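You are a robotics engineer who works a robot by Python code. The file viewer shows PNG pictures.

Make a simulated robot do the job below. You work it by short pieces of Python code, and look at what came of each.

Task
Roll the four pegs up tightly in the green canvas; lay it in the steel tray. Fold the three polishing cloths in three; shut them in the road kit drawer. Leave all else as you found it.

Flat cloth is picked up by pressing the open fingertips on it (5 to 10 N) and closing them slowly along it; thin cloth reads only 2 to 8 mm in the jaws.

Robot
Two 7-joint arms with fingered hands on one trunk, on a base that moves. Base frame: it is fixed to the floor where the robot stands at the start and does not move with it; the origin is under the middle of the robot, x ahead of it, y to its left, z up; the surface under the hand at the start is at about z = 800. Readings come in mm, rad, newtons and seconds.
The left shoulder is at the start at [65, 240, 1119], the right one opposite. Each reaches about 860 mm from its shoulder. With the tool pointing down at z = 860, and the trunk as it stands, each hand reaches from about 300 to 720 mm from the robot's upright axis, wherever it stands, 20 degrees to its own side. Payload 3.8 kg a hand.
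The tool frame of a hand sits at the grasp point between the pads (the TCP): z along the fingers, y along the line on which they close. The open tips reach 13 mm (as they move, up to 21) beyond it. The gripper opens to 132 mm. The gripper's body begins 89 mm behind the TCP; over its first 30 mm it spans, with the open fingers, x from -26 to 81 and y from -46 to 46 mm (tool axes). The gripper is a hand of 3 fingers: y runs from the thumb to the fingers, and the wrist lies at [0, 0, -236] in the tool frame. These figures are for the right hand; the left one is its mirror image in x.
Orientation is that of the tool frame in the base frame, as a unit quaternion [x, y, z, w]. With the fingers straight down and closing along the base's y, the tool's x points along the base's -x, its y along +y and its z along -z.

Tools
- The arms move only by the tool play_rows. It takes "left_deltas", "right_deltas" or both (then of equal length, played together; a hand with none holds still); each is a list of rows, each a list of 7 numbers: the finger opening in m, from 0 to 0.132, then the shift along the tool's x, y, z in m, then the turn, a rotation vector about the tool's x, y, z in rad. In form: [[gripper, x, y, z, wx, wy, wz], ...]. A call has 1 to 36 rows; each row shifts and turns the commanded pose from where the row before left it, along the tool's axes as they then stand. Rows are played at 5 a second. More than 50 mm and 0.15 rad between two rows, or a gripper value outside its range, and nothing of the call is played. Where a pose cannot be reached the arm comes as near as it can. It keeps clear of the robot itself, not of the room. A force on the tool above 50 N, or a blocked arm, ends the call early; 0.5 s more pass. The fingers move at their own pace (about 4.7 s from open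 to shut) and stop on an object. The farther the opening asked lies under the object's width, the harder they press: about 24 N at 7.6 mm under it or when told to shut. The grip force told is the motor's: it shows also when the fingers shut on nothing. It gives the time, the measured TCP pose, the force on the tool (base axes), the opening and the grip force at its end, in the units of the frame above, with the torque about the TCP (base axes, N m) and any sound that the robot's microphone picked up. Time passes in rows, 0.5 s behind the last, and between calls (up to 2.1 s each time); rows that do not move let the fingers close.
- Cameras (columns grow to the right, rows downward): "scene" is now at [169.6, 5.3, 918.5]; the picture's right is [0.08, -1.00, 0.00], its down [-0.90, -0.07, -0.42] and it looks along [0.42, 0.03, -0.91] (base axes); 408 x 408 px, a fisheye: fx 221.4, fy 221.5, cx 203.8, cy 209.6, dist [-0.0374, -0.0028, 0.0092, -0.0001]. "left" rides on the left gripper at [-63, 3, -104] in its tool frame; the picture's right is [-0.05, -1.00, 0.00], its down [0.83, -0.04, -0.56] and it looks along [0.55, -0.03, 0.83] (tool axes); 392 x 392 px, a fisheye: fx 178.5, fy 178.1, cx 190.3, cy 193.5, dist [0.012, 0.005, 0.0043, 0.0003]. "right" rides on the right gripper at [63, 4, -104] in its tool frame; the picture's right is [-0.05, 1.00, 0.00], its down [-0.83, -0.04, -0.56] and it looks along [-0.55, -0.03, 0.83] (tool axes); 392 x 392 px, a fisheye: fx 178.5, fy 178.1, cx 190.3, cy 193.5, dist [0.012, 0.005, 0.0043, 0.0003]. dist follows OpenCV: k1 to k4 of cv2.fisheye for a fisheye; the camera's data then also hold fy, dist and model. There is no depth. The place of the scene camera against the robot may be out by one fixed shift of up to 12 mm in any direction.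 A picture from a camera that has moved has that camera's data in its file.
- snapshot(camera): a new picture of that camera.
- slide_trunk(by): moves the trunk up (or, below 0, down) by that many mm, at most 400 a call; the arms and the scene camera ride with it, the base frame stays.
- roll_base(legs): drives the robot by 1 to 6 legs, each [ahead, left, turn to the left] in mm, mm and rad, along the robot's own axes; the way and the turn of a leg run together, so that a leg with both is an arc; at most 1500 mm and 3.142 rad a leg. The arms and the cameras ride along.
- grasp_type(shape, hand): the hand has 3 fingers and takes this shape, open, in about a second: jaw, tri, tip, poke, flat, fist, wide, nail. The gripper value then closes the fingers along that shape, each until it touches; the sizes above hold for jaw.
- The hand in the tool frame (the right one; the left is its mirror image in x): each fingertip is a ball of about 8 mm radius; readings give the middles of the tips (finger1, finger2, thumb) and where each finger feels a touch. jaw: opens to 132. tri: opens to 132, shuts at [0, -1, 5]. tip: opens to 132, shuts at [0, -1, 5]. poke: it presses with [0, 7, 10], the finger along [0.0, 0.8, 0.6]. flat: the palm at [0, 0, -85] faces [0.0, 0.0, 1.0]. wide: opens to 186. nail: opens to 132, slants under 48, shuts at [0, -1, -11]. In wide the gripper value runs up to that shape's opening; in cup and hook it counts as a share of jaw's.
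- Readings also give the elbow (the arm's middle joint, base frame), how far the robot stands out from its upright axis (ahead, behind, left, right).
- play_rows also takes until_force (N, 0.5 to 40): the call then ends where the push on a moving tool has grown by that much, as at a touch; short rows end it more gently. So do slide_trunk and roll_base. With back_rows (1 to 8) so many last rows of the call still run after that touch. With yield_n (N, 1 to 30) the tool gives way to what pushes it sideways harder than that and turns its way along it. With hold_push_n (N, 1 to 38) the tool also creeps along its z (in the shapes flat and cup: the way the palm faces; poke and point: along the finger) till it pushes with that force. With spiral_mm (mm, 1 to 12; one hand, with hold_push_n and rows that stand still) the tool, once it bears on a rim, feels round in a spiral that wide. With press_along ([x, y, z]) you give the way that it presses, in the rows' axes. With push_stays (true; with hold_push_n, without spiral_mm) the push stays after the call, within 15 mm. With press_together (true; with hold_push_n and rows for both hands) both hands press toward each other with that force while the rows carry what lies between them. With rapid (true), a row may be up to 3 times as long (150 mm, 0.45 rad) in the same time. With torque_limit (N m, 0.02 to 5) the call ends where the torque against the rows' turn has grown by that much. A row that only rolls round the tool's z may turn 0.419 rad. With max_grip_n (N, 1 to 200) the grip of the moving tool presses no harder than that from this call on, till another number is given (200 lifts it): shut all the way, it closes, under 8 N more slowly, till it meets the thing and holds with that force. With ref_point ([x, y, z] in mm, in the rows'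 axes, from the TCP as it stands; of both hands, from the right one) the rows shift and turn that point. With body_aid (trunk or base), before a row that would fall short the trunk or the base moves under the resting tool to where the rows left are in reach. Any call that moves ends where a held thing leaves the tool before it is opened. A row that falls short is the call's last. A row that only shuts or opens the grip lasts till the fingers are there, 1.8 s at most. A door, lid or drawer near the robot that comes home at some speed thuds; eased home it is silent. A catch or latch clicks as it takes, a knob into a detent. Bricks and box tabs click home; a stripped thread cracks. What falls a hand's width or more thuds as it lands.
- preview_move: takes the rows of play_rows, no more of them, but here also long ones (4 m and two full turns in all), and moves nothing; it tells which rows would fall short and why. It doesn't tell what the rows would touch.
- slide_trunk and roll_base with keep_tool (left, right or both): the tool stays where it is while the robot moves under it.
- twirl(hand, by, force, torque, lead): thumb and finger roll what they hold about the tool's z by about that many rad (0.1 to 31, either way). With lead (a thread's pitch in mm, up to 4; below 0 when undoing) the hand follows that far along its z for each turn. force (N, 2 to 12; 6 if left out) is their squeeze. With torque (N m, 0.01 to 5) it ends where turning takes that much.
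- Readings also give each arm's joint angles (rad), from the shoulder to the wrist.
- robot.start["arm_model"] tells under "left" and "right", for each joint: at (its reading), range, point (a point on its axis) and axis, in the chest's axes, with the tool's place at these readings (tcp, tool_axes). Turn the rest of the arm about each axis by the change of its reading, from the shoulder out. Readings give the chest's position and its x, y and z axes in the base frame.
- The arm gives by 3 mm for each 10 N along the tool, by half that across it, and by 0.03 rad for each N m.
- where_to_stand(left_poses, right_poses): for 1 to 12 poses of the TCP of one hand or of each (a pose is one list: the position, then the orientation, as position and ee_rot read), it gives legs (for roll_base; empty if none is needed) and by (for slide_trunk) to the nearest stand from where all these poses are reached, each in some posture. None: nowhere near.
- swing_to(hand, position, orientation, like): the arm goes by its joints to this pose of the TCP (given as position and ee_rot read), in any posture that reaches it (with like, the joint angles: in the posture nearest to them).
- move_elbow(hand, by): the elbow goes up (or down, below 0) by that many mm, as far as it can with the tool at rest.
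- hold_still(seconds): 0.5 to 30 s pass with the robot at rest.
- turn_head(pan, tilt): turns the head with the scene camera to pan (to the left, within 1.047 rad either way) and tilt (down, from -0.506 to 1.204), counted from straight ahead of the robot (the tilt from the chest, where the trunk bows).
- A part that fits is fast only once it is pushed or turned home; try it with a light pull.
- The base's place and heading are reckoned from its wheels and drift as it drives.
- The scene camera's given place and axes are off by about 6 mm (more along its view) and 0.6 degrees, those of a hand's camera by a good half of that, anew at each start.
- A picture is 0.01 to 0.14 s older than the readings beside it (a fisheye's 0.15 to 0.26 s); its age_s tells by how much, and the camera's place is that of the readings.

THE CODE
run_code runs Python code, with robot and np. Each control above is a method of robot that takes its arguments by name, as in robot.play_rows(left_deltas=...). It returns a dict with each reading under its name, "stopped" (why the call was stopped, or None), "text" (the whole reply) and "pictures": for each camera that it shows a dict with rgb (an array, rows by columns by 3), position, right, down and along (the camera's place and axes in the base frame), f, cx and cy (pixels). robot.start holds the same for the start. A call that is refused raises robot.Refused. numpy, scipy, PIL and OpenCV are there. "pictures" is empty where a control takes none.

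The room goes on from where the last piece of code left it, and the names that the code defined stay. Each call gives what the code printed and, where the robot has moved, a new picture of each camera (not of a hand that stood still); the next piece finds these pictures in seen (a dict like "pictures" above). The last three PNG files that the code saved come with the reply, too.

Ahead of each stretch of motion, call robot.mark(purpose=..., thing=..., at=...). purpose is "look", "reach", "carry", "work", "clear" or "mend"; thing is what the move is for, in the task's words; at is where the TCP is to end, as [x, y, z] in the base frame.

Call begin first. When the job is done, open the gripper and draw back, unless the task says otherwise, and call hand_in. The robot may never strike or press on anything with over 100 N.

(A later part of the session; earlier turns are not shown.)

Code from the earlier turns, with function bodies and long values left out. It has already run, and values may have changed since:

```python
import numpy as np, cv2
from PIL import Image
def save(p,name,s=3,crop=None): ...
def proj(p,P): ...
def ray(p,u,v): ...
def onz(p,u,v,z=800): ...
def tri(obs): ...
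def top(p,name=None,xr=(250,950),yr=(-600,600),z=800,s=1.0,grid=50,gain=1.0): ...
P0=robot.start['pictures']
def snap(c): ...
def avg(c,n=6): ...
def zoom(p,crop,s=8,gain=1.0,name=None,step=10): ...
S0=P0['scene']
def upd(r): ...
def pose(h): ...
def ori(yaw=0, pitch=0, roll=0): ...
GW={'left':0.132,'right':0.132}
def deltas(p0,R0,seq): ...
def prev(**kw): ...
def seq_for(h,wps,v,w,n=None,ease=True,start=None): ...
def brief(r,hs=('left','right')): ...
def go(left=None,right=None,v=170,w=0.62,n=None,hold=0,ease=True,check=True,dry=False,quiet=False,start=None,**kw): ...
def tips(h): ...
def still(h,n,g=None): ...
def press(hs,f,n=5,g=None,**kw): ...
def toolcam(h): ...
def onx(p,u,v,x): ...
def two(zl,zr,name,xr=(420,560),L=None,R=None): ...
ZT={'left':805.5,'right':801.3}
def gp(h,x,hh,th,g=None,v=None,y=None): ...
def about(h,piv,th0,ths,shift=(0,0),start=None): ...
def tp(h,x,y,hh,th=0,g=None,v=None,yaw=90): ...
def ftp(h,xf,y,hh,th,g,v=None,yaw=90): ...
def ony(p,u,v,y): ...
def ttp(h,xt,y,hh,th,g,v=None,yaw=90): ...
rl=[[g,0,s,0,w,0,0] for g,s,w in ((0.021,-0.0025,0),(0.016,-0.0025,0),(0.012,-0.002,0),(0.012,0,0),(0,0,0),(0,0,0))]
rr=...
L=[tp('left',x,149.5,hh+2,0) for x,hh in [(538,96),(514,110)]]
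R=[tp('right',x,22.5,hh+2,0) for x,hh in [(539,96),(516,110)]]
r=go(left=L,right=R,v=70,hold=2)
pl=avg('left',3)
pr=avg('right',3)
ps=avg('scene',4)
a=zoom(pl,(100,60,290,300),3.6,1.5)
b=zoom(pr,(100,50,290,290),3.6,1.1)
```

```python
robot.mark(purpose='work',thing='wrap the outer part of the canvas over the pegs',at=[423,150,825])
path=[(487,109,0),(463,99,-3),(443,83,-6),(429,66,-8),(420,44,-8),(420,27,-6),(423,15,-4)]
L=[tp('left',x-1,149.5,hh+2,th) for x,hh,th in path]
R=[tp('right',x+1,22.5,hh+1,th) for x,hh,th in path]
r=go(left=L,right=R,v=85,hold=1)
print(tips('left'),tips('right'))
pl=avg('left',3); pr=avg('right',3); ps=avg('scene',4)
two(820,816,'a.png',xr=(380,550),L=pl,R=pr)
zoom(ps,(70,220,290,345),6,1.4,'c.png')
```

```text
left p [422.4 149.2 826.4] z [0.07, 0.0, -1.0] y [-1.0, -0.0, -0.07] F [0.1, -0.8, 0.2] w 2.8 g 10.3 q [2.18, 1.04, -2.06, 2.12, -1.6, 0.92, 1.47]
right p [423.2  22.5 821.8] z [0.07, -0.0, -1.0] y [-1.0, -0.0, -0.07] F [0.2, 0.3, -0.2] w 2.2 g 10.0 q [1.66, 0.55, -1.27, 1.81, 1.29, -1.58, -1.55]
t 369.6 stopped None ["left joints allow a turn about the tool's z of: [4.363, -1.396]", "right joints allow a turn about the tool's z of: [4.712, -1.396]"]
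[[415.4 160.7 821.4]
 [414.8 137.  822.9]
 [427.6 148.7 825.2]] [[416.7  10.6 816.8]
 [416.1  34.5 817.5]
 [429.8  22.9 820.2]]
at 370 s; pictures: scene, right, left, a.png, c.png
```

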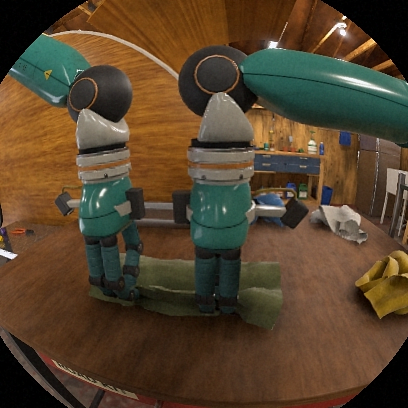

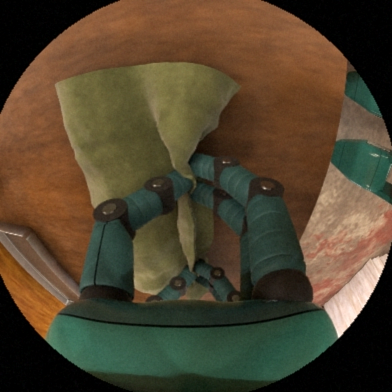

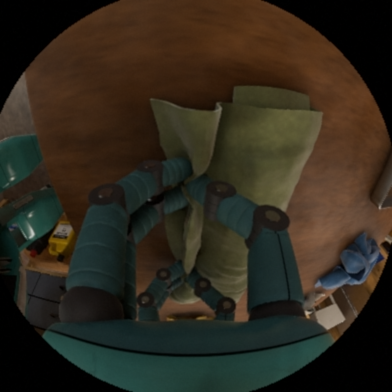

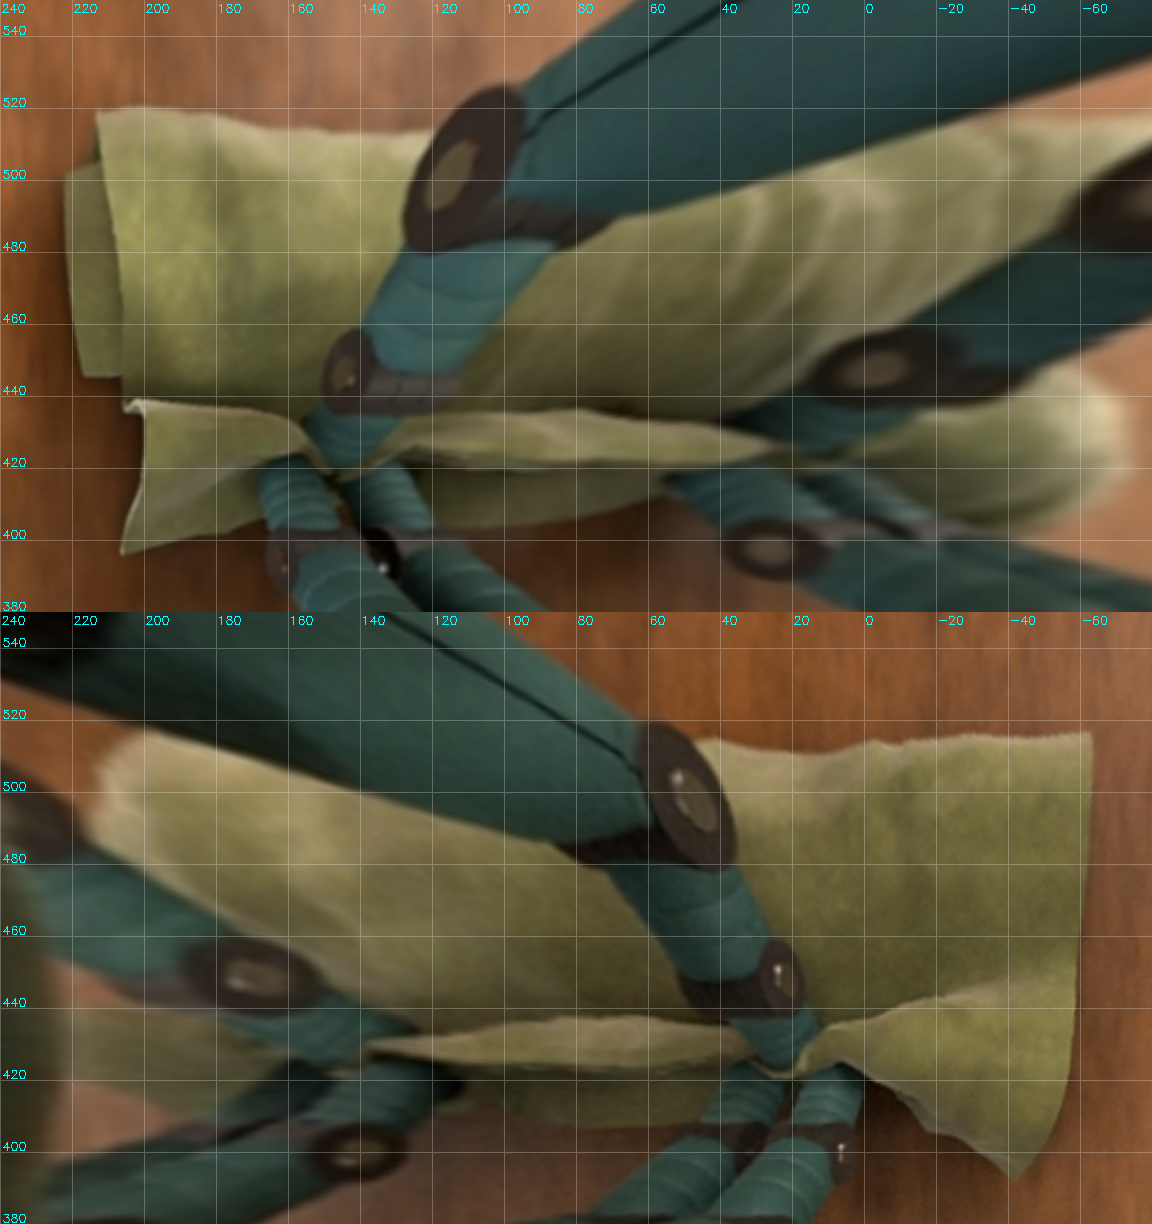

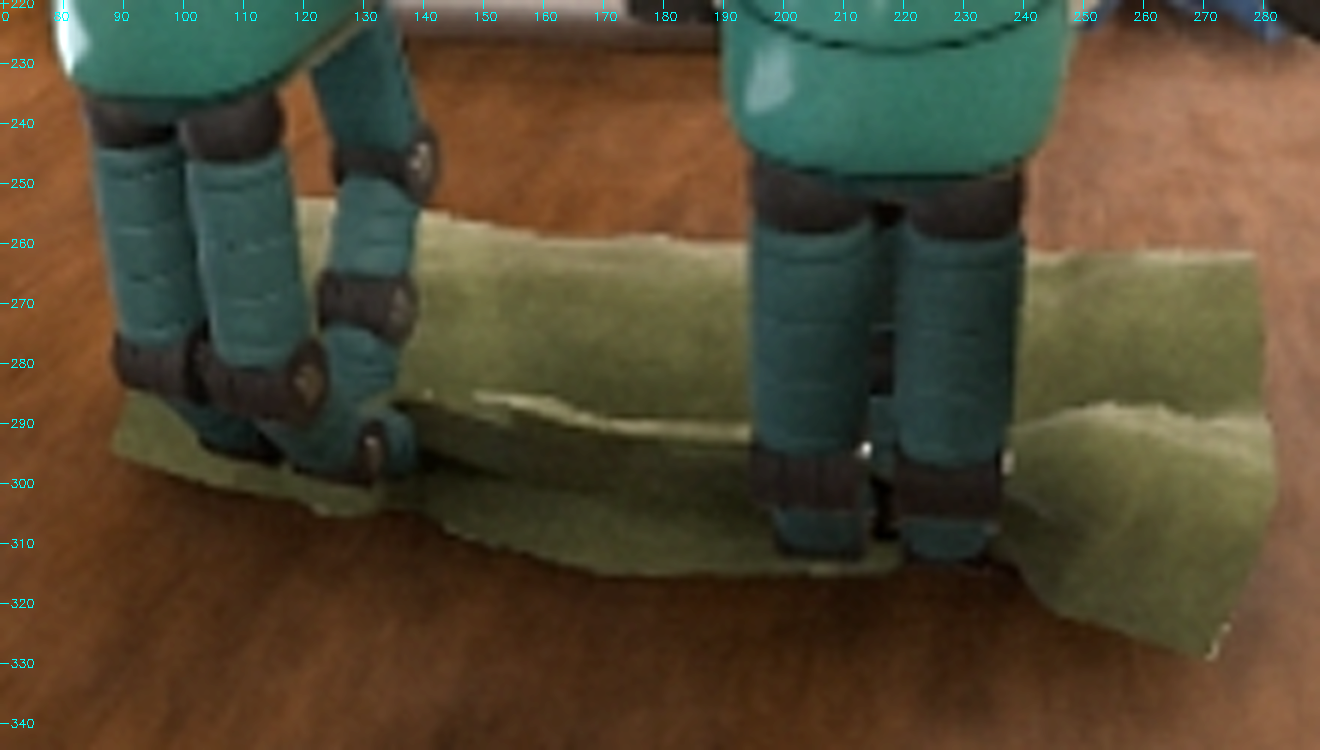

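```python
robot.mark(purpose='reach',thing='the rolled canvas',at=[478,146,860])
L=[ttp('left',427,149,15,-2,14,7),ttp('left',425,149,15,0,28,12),tp('left',408,148,46,0,g=45,v=50),tp('left',450,147,60,0,g=74,v=60),tp('left',478,146,54,0,g=74,v=60)]
R=[ttp('right',429,22.5,14,-2,14,7),ttp('right',427,22.5,14,0,28,12),tp('right',410,21,46,0,g=45,v=50),tp('right',450,19,60,0,g=74,v=60),tp('right',479,18,54,0,g=74,v=60)]
r=go(left=L,right=R,hold=1)
pl=avg('left',4); pr=avg('right',4); ps=avg('scene',4)
two(818,814,'a.png',xr=(370,540),L=pl,R=pr)
zoom(ps,(70,220,290,345),6,1.4,'c.png')
```

```text
left p [477.4 147.  863.9] z [0.0, -0.0, -1.0] y [-1.0, 0.01, -0.0] F [0.1, 0.1, 0.1] w 73.6 g 0.0 q [2.18, 1.02, -1.96, 1.86, -1.32, 1.05, 1.14]
right p [479.8  17.8 859.5] z [-0.0, -0.01, -1.0] y [-1.0, 0.0, -0.0] F [0.5, -0.3, -0.3] w 73.6 g 0.0 q [1.72, 0.54, -1.19, 1.56, 1.42, -1.63, -1.78]
t 374.6 stopped None ["left joints allow a turn about the tool's z of: [4.189, -2.094]", "right joints allow a turn about the tool's z of: [4.887, -1.222]"]
at 375 s; pictures: scene, right, left, a.png, c.png
```

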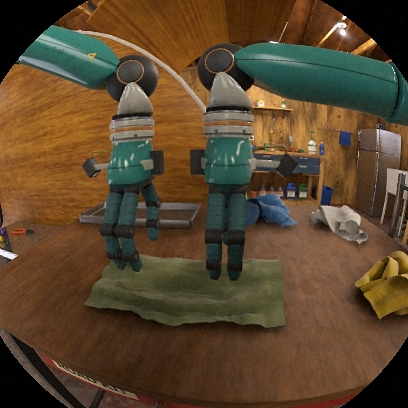

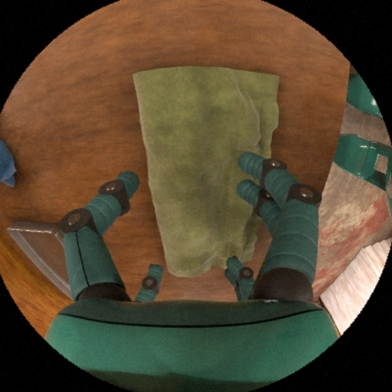

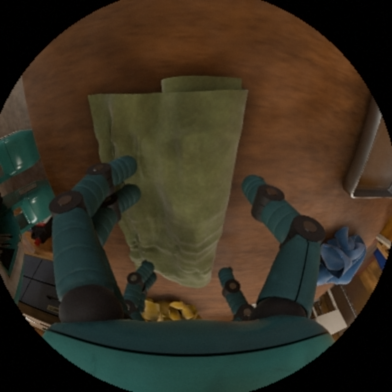

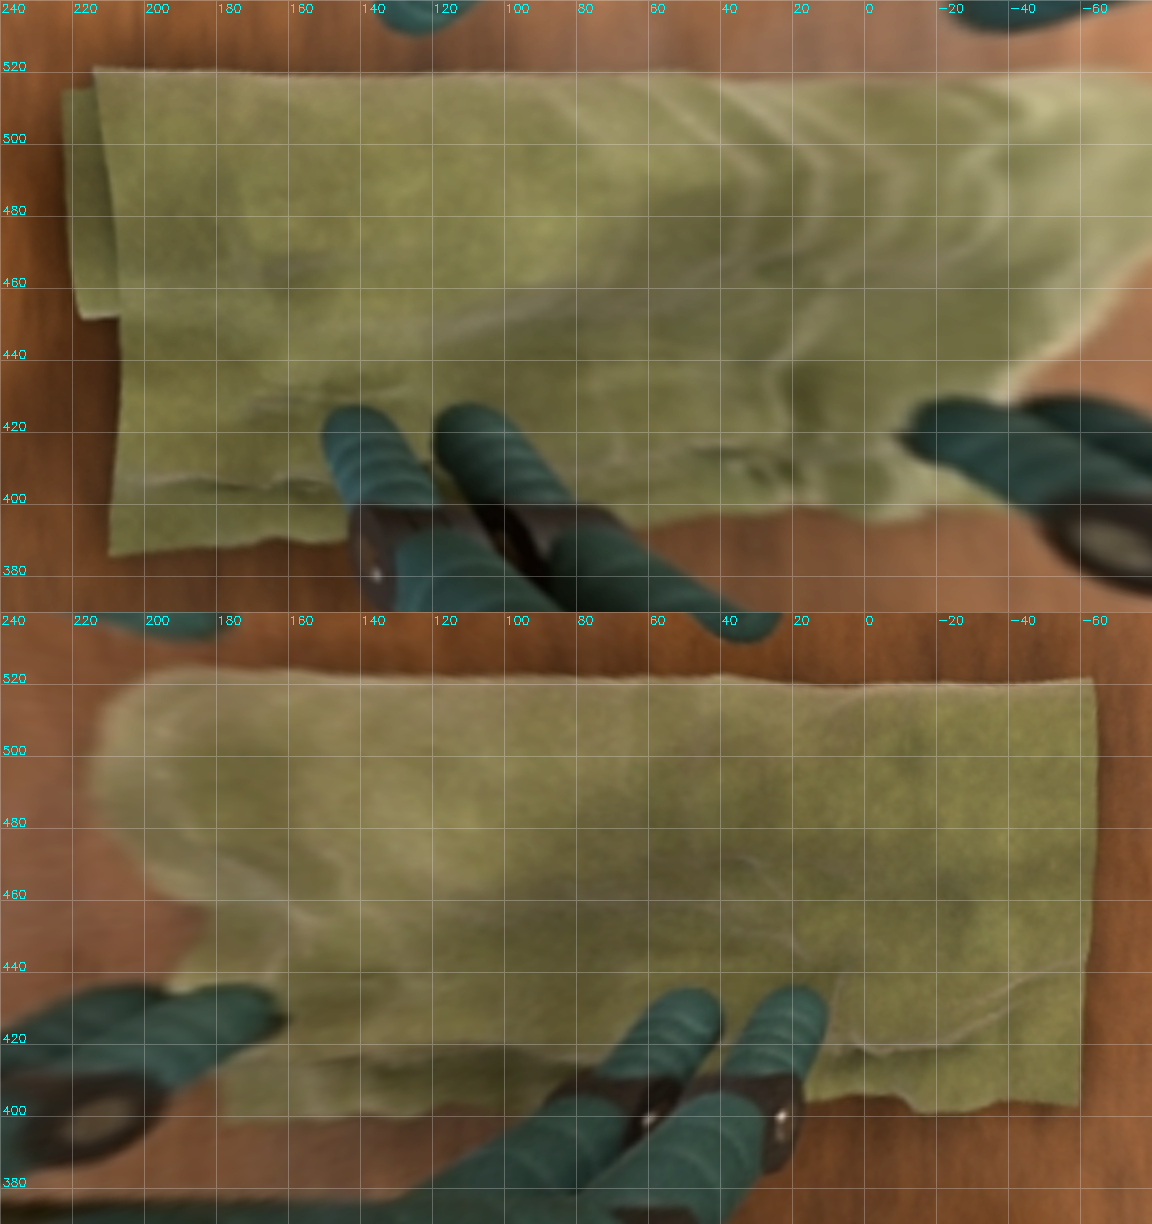

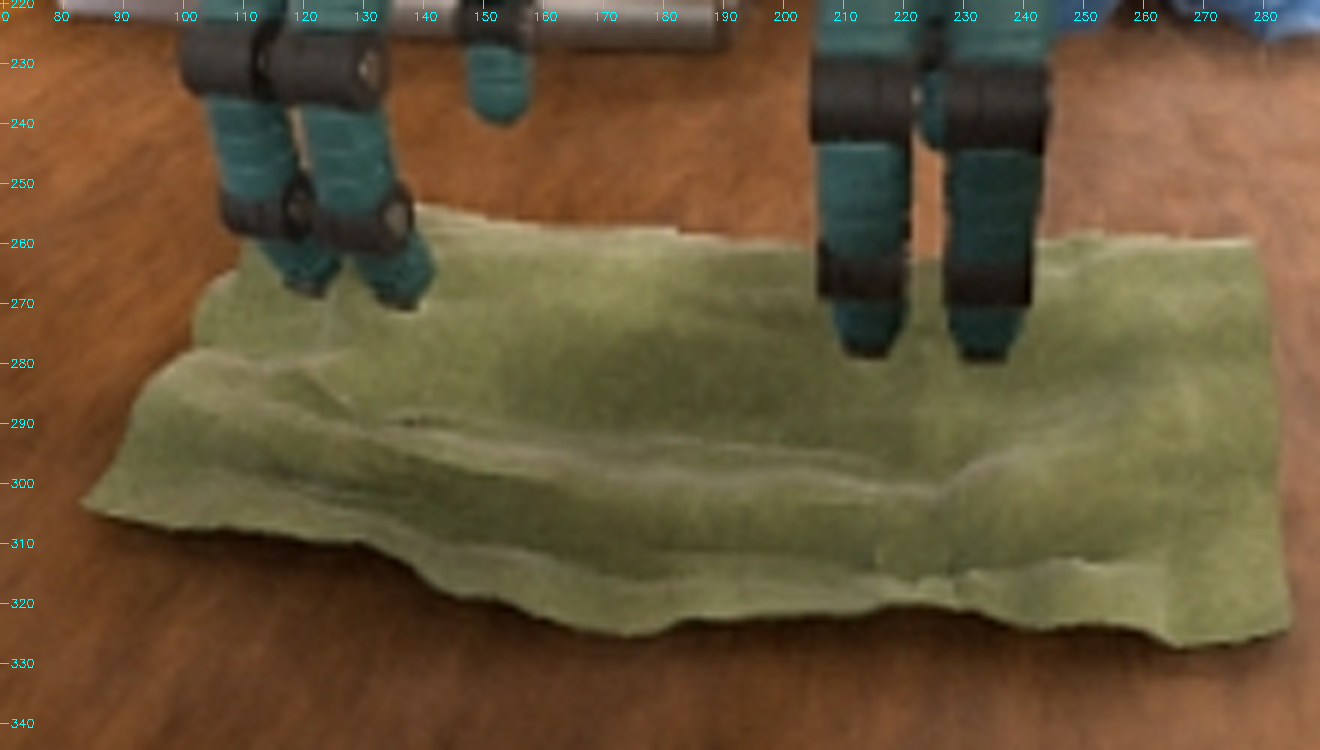

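```python
robot.mark(purpose='work',thing='grip the rolled canvas to pass its tail underneath',at=[485,146,820])
def g2(h,xt,ht,xf,hf,y,v=None,yaw=90):
    # pose from thumb-tip and finger-tip centres (x, height)
    d=np.array([xt-xf,ht-hf]); L=np.linalg.norm(d); th=-np.degrees(np.arctan2(d[1],d[0])); g=max(L-17,0)
    Rr=ori(yaw,th); c=np.array([(xt+xf)/2,y,ZT[h]+(ht+hf)/2]); p=c-Rr.apply([0,0,4.7])
    return (p,Rr,g) if v is None else (p,Rr,g,v)
W={}
for h,y,dz in (('left',146,0.6),('right',21,0.3)):
    W[h]=[g2(h,533,36,452,54,y,60),g2(h,531,10.5+dz,462,40,y,50),g2(h,517,10+dz,456,37,y,22),g2(h,517,10+dz,445,22,y,16),g2(h,517,9.7+dz,449,10.3+dz,y,14)]
r=go(**W,hold=1,w=0.45)
print(tips('left'),tips('right'))
pl=avg('left',3); pr=avg('right',3); ps=avg('scene',3)
two(818,814,'a.png',xr=(380,540),L=pl,R=pr)
zoom(ps,(70,220,290,345),6,1.4,'c.png')
```

```text
left p [483.1 145.4 821.6] z [-0.01, -0.0, -1.0] y [-1.0, -0.0, 0.01] F [-0.4, 0.0, 2.0] w 45.4 g 1.0 q [2.12, 0.95, -2.01, 1.8, -1.34, 0.98, 1.14]
right p [482.   21.3 817. ] z [-0.01, 0.0, -1.0] y [-1.0, 0.0, 0.01] F [-0.3, -0.3, 1.7] w 45.1 g 0.4 q [1.68, 0.51, -1.24, 1.5, 1.39, -1.55, -1.81]
t 378.0 stopped None ["left joints allow a turn about the tool's z of: [4.189, -2.094]", "right joints allow a turn about the tool's z of: [5.061, -1.222]"]
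[[452.8 157.3 817. ]
 [452.9 133.3 817. ]
 [514.6 145.7 816.7]] [[451.8   8.5 812.6]
 [452.4  33.5 812.9]
 [512.6  20.9 813.1]]
at 378 s; pictures: scene, right, left, a.png, c.png
```

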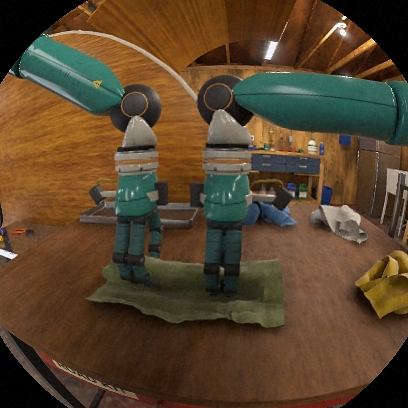

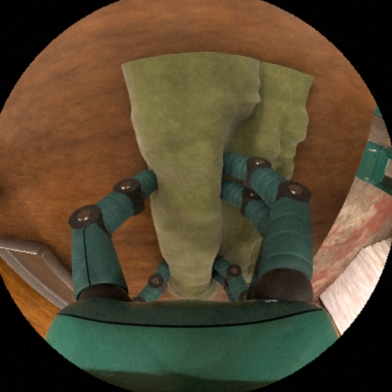

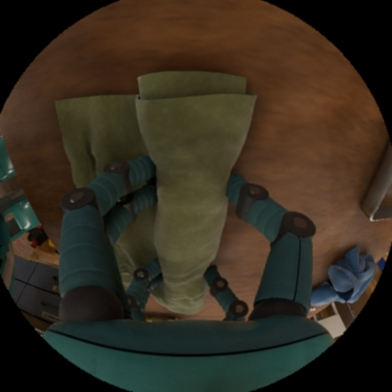

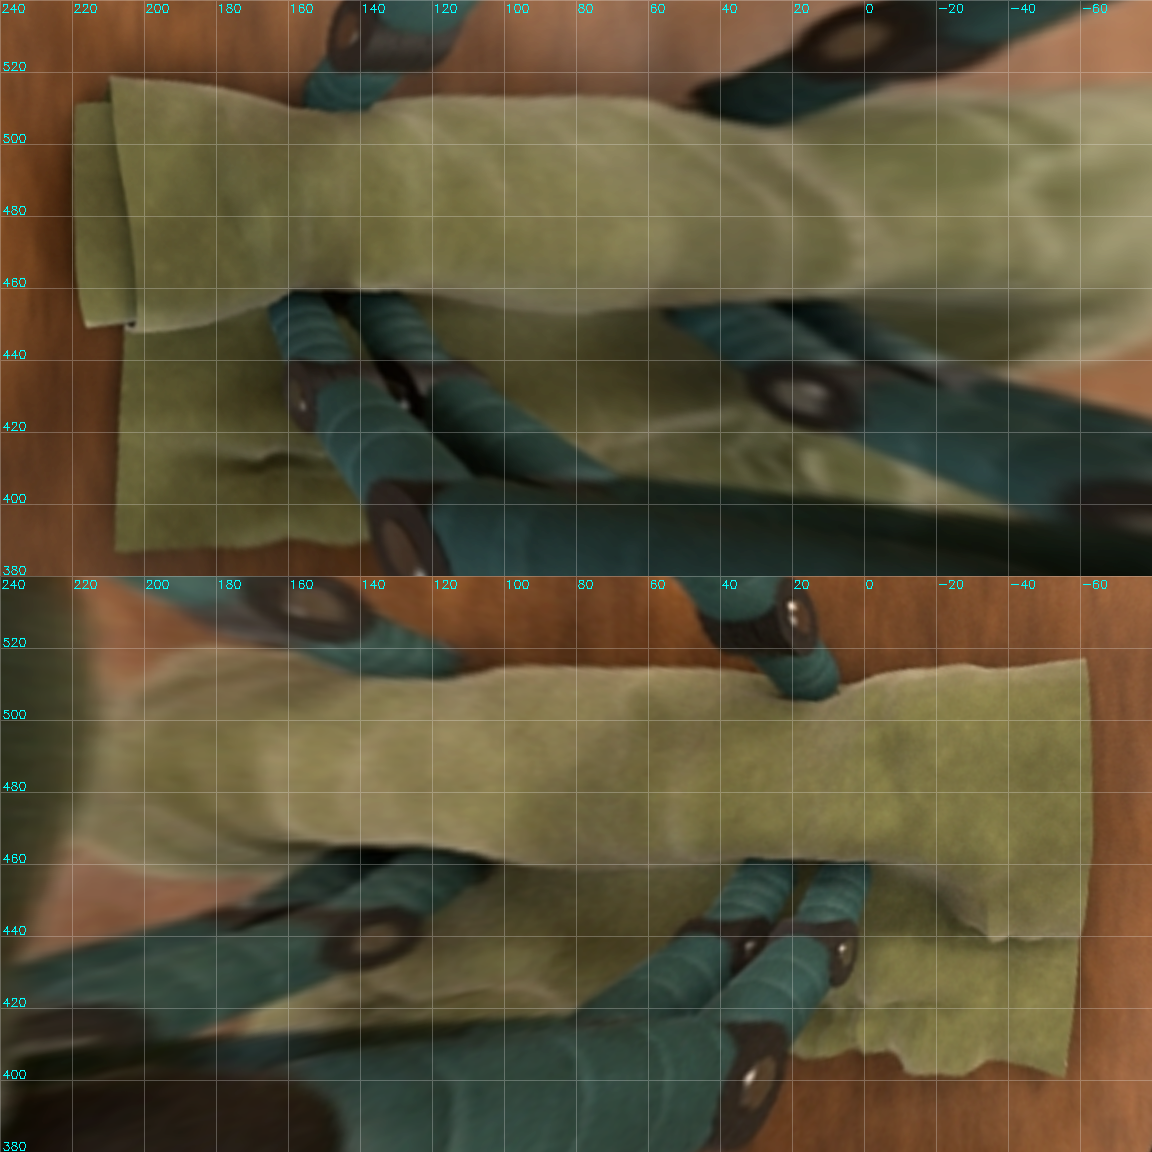

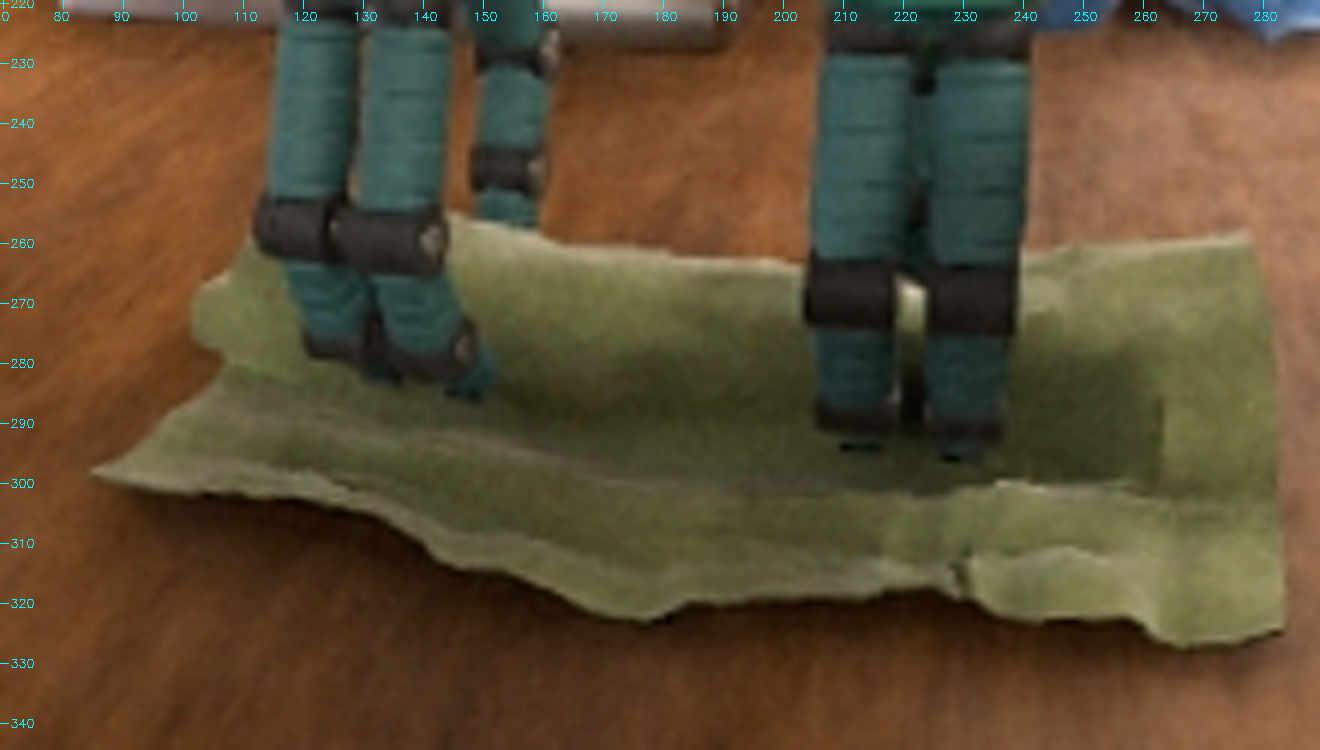

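```python
r=press(('left','right'),3,3)
r=press(('left','right'),None,4,g=10,max_grip_n=11)
print(tips('left'),tips('right'))
pl=avg('left',3); pr=avg('right',3); ps=avg('scene',3)
two(818,814,'a.png',xr=(420,540),L=pl,R=pr)
```

```text
left p [483.1 145.5 821.3] z [-0.01, -0.0, -1.0] y [-1.0, -0.0, 0.01] F [-0.1, 0.0, 2.5] w 43.7 g 0.6 q [2.12, 0.95, -2.0, 1.8, -1.34, 0.98, 1.14]
right p [482.   21.5 815.8] z [-0.01, 0.0, -1.0] y [-1.0, 0.0, 0.01] F [0.0, -0.3, 1.9] w 44.5 g 1.1 q [1.67, 0.51, -1.24, 1.5, 1.39, -1.55, -1.81]
t 378.9 stopped None ['left_mean force: [-0.19, -0.02, 2.51]', 'right_mean force: [-0.22, -0.25, 1.26]', "left joints allow a turn about the tool's z of: [4.189, -2.094]", "right joints allow a turn about the tool's z of: [5.061, -1.222]"]
left p [482.6 145.3 821.7] z [-0.01, -0.0, -1.0] y [-1.0, -0.0, 0.01] F [-0.8, 0.3, 3.9] w 42.8 g 10.9 q [2.12, 0.95, -2.0, 1.8, -1.34, 0.98, 1.14]
right p [481.8  21.4 815.6] z [-0.01, 0.0, -1.0] y [-1.0, 0.0, 0.01] F [-0.3, -0.2, 1.6] w 43.4 g 11.0 q [1.67, 0.51, -1.24, 1.5, 1.39, -1.55, -1.81]
t 380.1 stopped None ['left_mean force: [-0.41, 0.16, 3.5]', 'right_mean force: [-0.12, -0.28, 1.64]', 'right_touch: [-, -, [-0.5, -21.7, 3.8]]', "left joints allow a turn about the tool's z of: [4.189, -2.094]", "right joints allow a turn about the tool's z of: [5.061, -1.222]"]
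[[453.5 157.3 816.4]
 [453.5 132.4 817.1]
 [512.9 145.6 817.3]] [[452.2   9.6 811.5]
 [452.3  33.2 810.9]
 [511.6  21.4 811.1]]
at 380 s; pictures: scene, a.png
```

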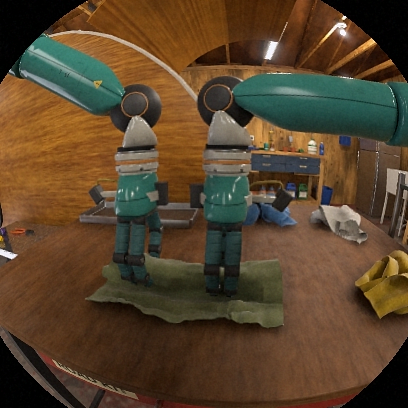

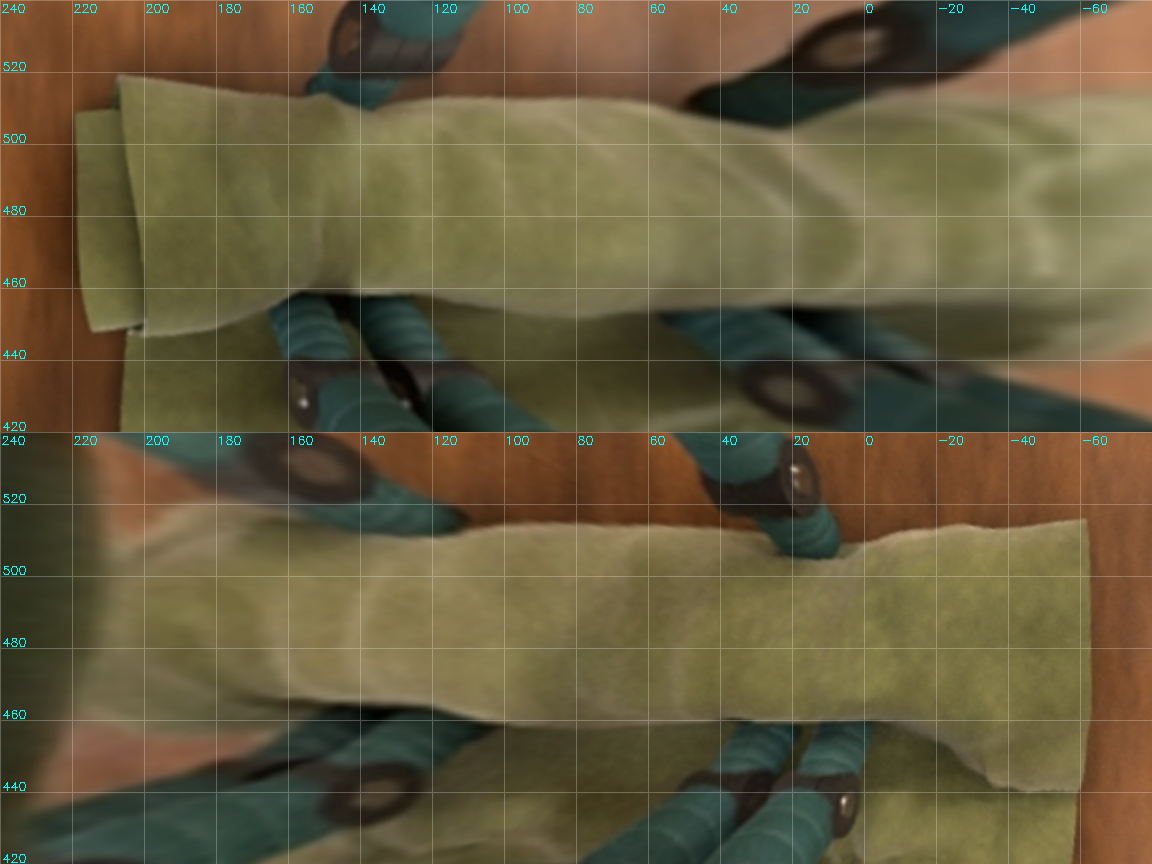

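```python
robot.mark(purpose='work',thing='pass the tail of the canvas under the roll',at=[490,146,845])
YG={'left':145.5,'right':21.4}; XO={'left':0.5,'right':-0.5}
def rp(h,x,hh,th,v=None):
    return tp(h,x+XO[h],YG[h],hh+(1.2 if h=='left' else 0),th,None,v)
r=go(**{h:[rp(h,482.3,20,0,18),rp(h,485,36,-4,35)] for h in YG},hold=3)
print(tips('left'),tips('right'))
pl=avg('left',3); pr=avg('right',3); ps=avg('scene',3)
zoom(ps,(70,200,290,330),6,1.4,'c.png')
```

```text
left p [485.1 146.  845.7] z [0.07, 0.0, -1.0] y [-1.0, 0.0, -0.07] F [0.2, -0.4, -0.1] w 8.1 g 4.3 q [2.19, 1.0, -2.01, 1.89, -1.43, 0.97, 1.23]
right p [484.9  21.4 841.8] z [0.07, 0.01, -1.0] y [-1.0, 0.0, -0.07] F [0.4, -0.2, -0.6] w 7.3 g 3.1 q [1.71, 0.54, -1.23, 1.6, 1.34, -1.56, -1.74]
t 382.8 stopped None ['left_mean force: [0.19, -0.33, -0.18]', 'right_mean force: [0.18, -0.13, -0.39]', "left joints allow a turn about the tool's z of: [4.189, -1.92]", "right joints allow a turn about the tool's z of: [4.887, -1.222]"]
[[478.2 157.9 842.8]
 [477.4 133.9 841.7]
 [491.6 145.2 845.7]] [[477.9  10.3 838.3]
 [477.2  33.5 837.4]
 [492.5  21.3 840.2]]
at 384 s; pictures: scene, right, left, c.png
```

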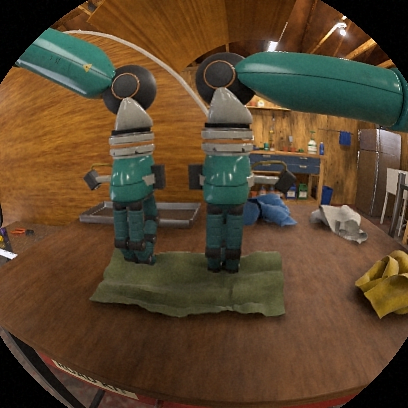

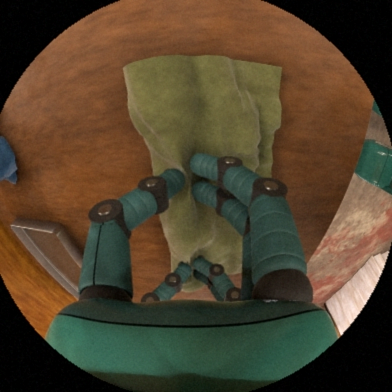

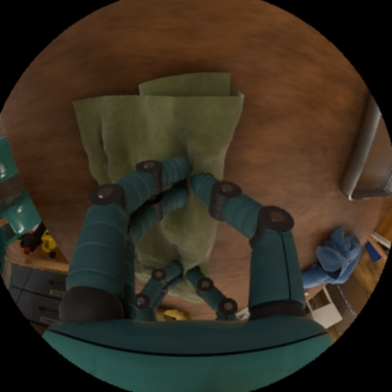

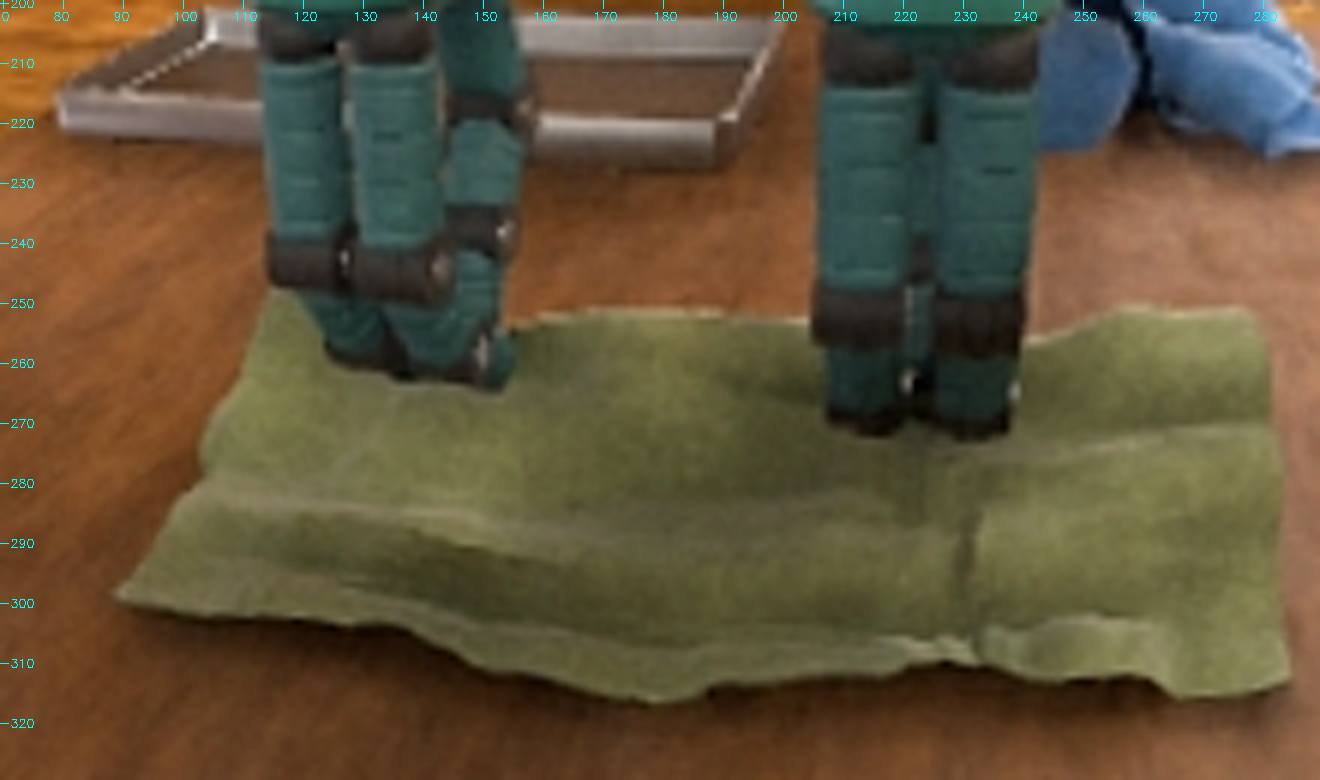

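```python
robot.mark(purpose='mend',thing='the rolled canvas that slid out of the grip',at=[485,146,862])
r=go(**{h:[tp(h,484+XO[h],YG[h],38,-2,g=26,v=4),tp(h,484+XO[h],YG[h],54,0,g=40,v=40)] for h in YG},quiet=True)
for h in YG: r=upd(robot.grasp_type(shape='nail',hand=h)); GW[h]=r[h+'_width']/1000
print(r['text'])
pl=avg('left',3); pr=avg('right',3); ps=avg('scene',3)
two(818,814,'a.png',xr=(380,550),L=pl,R=pr)
```

```text
time_s: 387.4
left_position: [484.5, 144.9, 864.2]
left_ee_rot: [-0.707, 0.707, -0.003, 0.001]
left_force: [0.1, 0.4, -0.2]
left_moment: [-0.07, 0.03, 0.0]
left_width: 131.9
left_grip_force: 0.0
left_shape: nail
left_fingertips: [[-12.3, 72.8, 4.6], [12.2, 74.0, 5.1], [-0.1, -75.9, 3.8]]
left_joint angles: [2.194, 1.004, -1.972, 1.836, -1.302, 1.045, 1.131]
left_elbow: [345.0, 370.1, 1241.9]
right_position: [483.4, 21.3, 859.4]
right_ee_rot: [-0.706, 0.708, -0.004, 0.001]
right_force: [0.5, -0.1, -0.4]
right_moment: [0.01, 0.08, 0.0]
right_width: 131.9
right_grip_force: 0.0
right_shape: nail
right_fingertips: [[12.4, 73.0, 5.9], [-11.8, 73.3, 6.6], [0.5, -73.6, 3.7]]
right_joint angles: [1.735, 0.531, -1.201, 1.538, 1.426, -1.616, -1.78]
right_elbow: [391.0, -262.1, 1088.0]
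trunk travel left (down, up): [-421.0, 61.0]
robot x, y, heading: [-0.7, 0.2, -0.001]
stands out: [570.0, 280.0, 440.0, 320.0]
chest position: [25.1, -0.1, 1123.3]
chest axes: [[0.9349, 0.0, -0.3548], [0.0, 1.0, 0.0], [0.3548, 0.0, 0.9349]]
head pan, tilt: [0.152, 0.3]
at 387 s; pictures: scene, right, left, a.png
```

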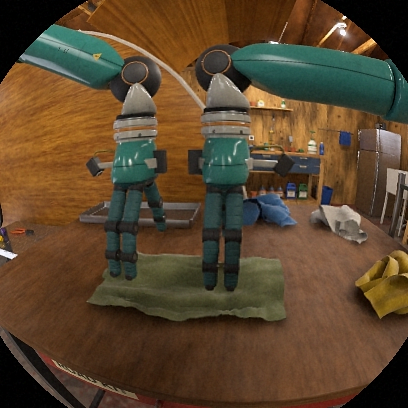

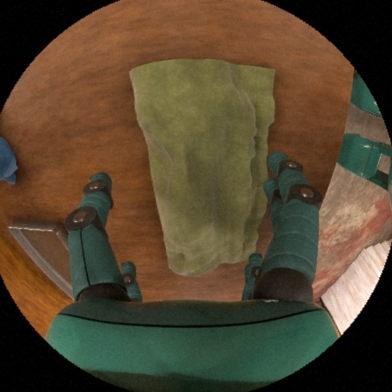

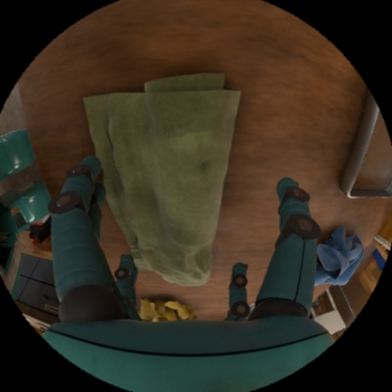

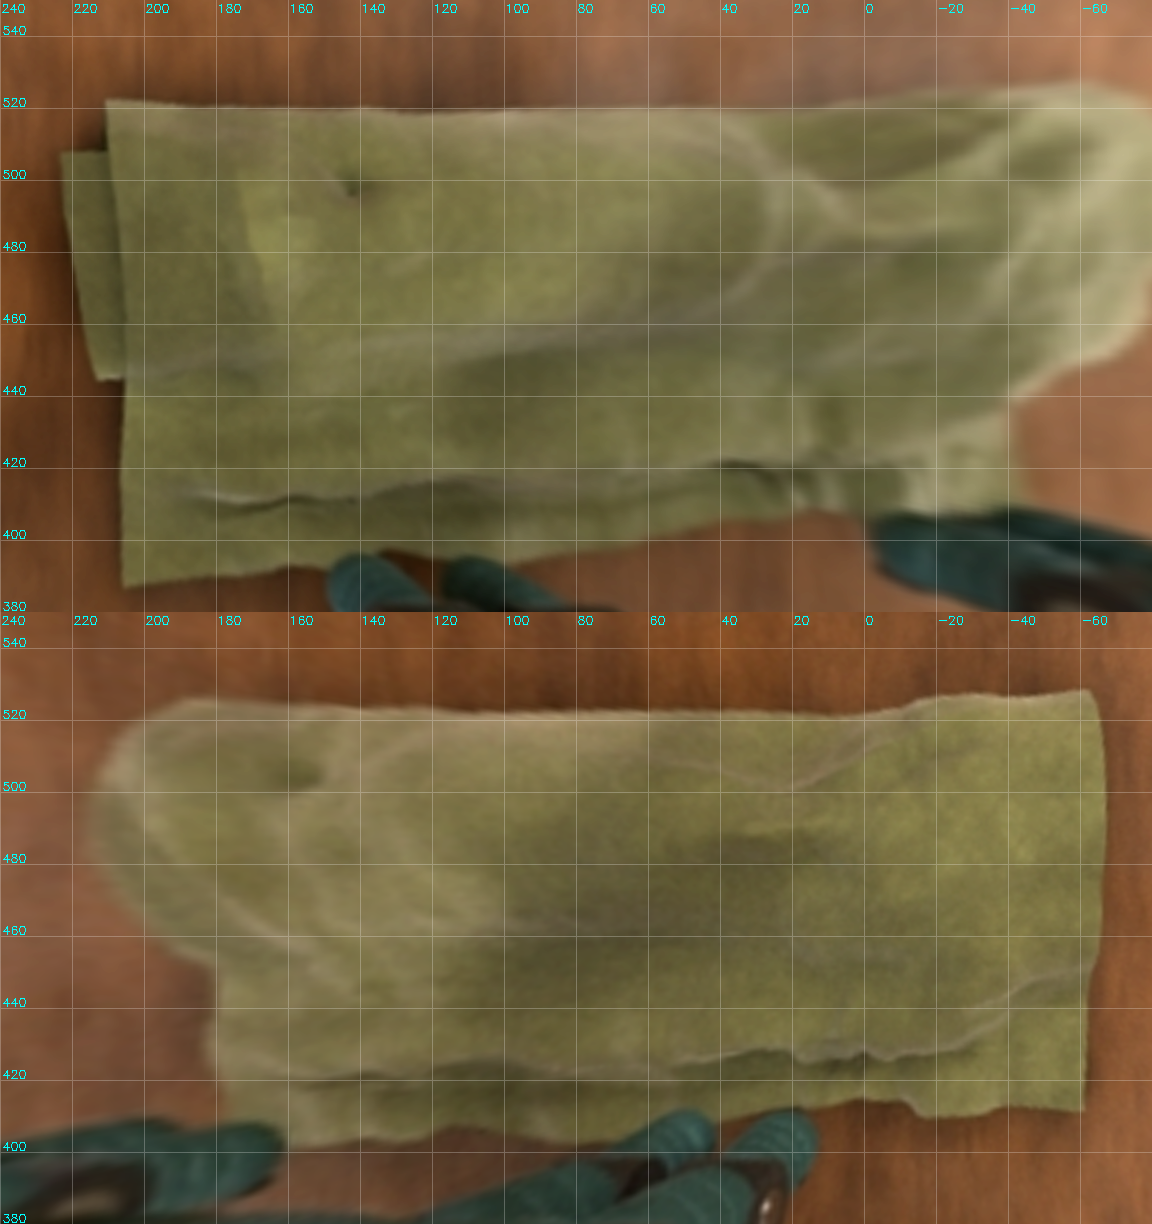

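```python
r=press(('left','right'),None,3,g=46)
print(r['left_fingertips'],r['right_fingertips'])
pl=avg('left',4); pr=avg('right',4); ps=avg('scene',3)
a=zoom(pl,(90,130,290,330),3.4,1.6); b=zoom(pr,(90,130,290,330),3.4,1.2)
Image.fromarray(np.hstack([a,b])).save('b.png')
zoom(ps,(90,190,290,330),6,1.4,'c.png')
```

```text
left p [484.5 145.  864.2] z [0.01, -0.0, -1.0] y [-1.0, -0.0, -0.01] F [0.1, 0.3, -0.1] w 47.3 g 0.0 q [2.19, 1.0, -1.97, 1.84, -1.3, 1.04, 1.13]
right p [483.4  21.3 859.4] z [0.01, -0.0, -1.0] y [-1.0, 0.0, -0.01] F [0.4, -0.2, -0.5] w 47.6 g 0.1 q [1.74, 0.53, -1.2, 1.54, 1.43, -1.62, -1.78]
t 389.9 stopped None ['left_mean force: [0.1, 0.31, -0.08]', 'right_mean force: [0.35, -0.3, -0.43]', "left joints allow a turn about the tool's z of: [4.189, -2.094]", "right joints allow a turn about the tool's z of: [4.887, -1.222]"]
[[-12.6, 30.8, -10.8], [11.6, 30.6, -11.2], [-0.2, -32.0, -11.8]] [[12.1, 31.4, -11.1], [-12.2, 31.2, -11.4], [0.0, -31.6, -12.1]]
at 390 s; pictures: scene, right, left, b.png, c.png
```

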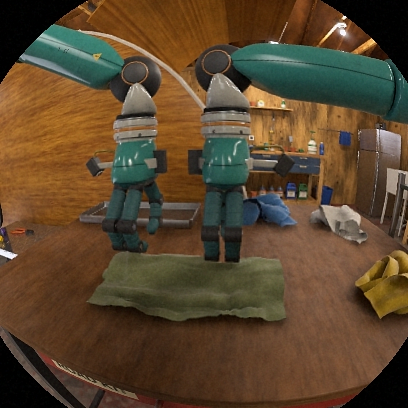

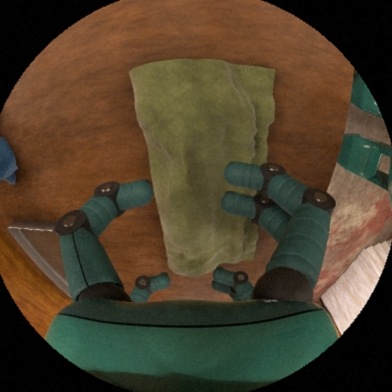

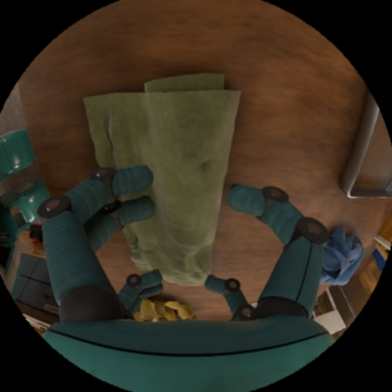

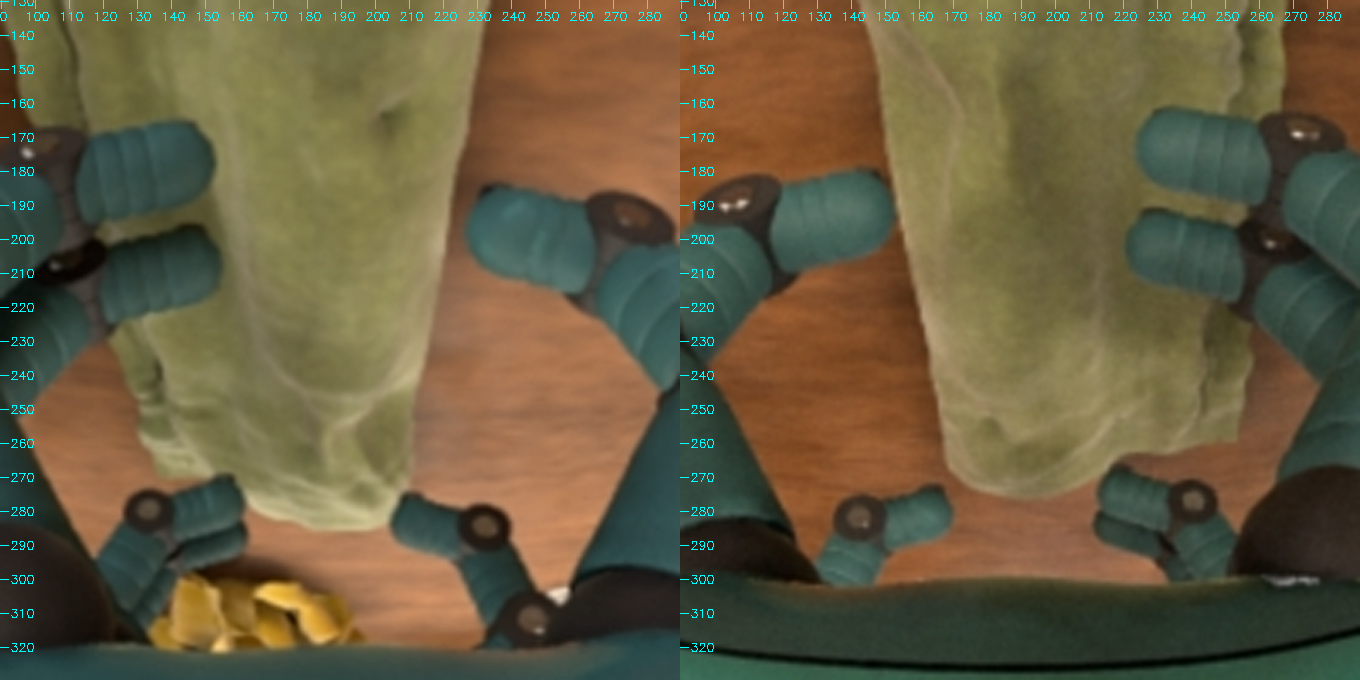

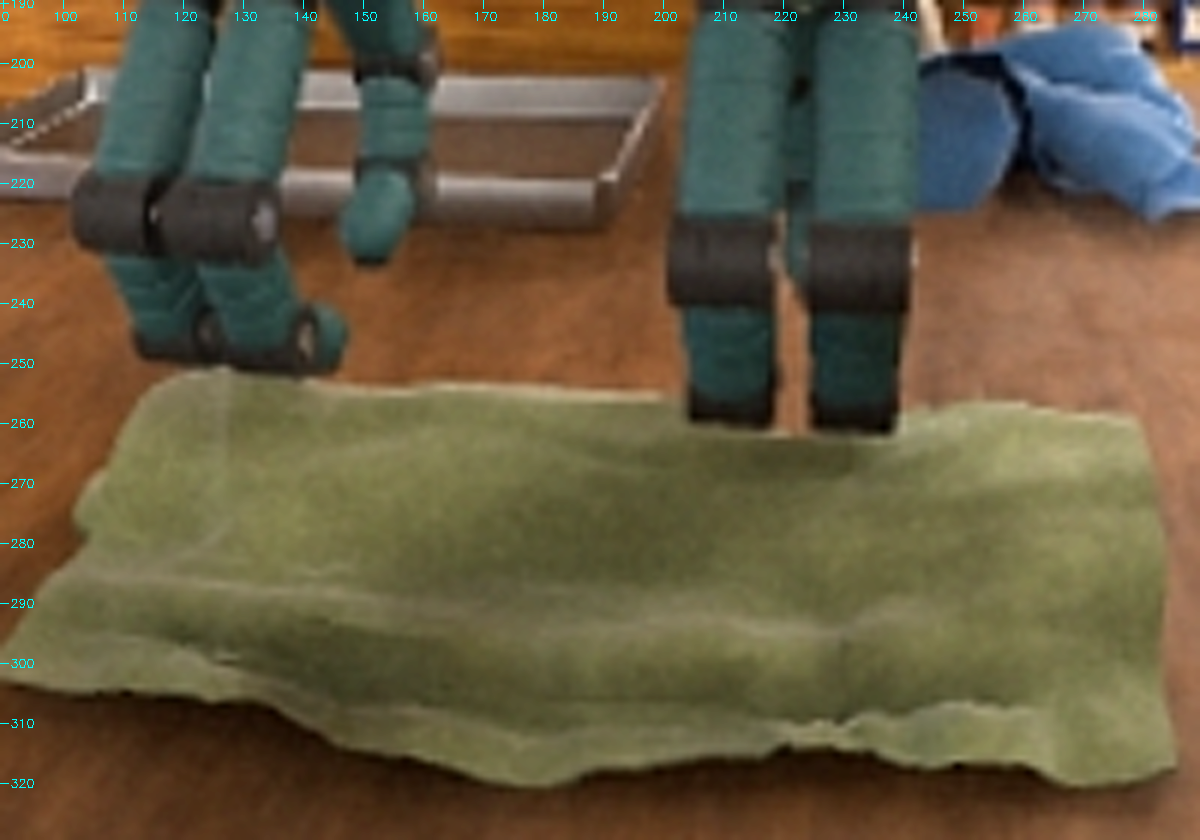

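```python
p0=P0['scene'] if isinstance(P0,dict) and 'scene' in P0 else S0
save(p0,'a.png',3)
print(p0['position'],p0['along'])
ps=avg('scene',6); zoom(ps,(0,280,408,408),3,2.0,'b.png',step=20)
pr=avg('right',6); pl=avg('left',6)
a=zoom(pl,(0,60,130,330),4,2.0); b=zoom(pr,(262,60,392,330),4,1.5)
Image.fromarray(np.hstack([a,b])).save('c.png')
```

```text
[169.6   5.3 918.5] [ 0.4  0.  -0.9]
at 390 s; pictures: a.png, b.png, c.png
```

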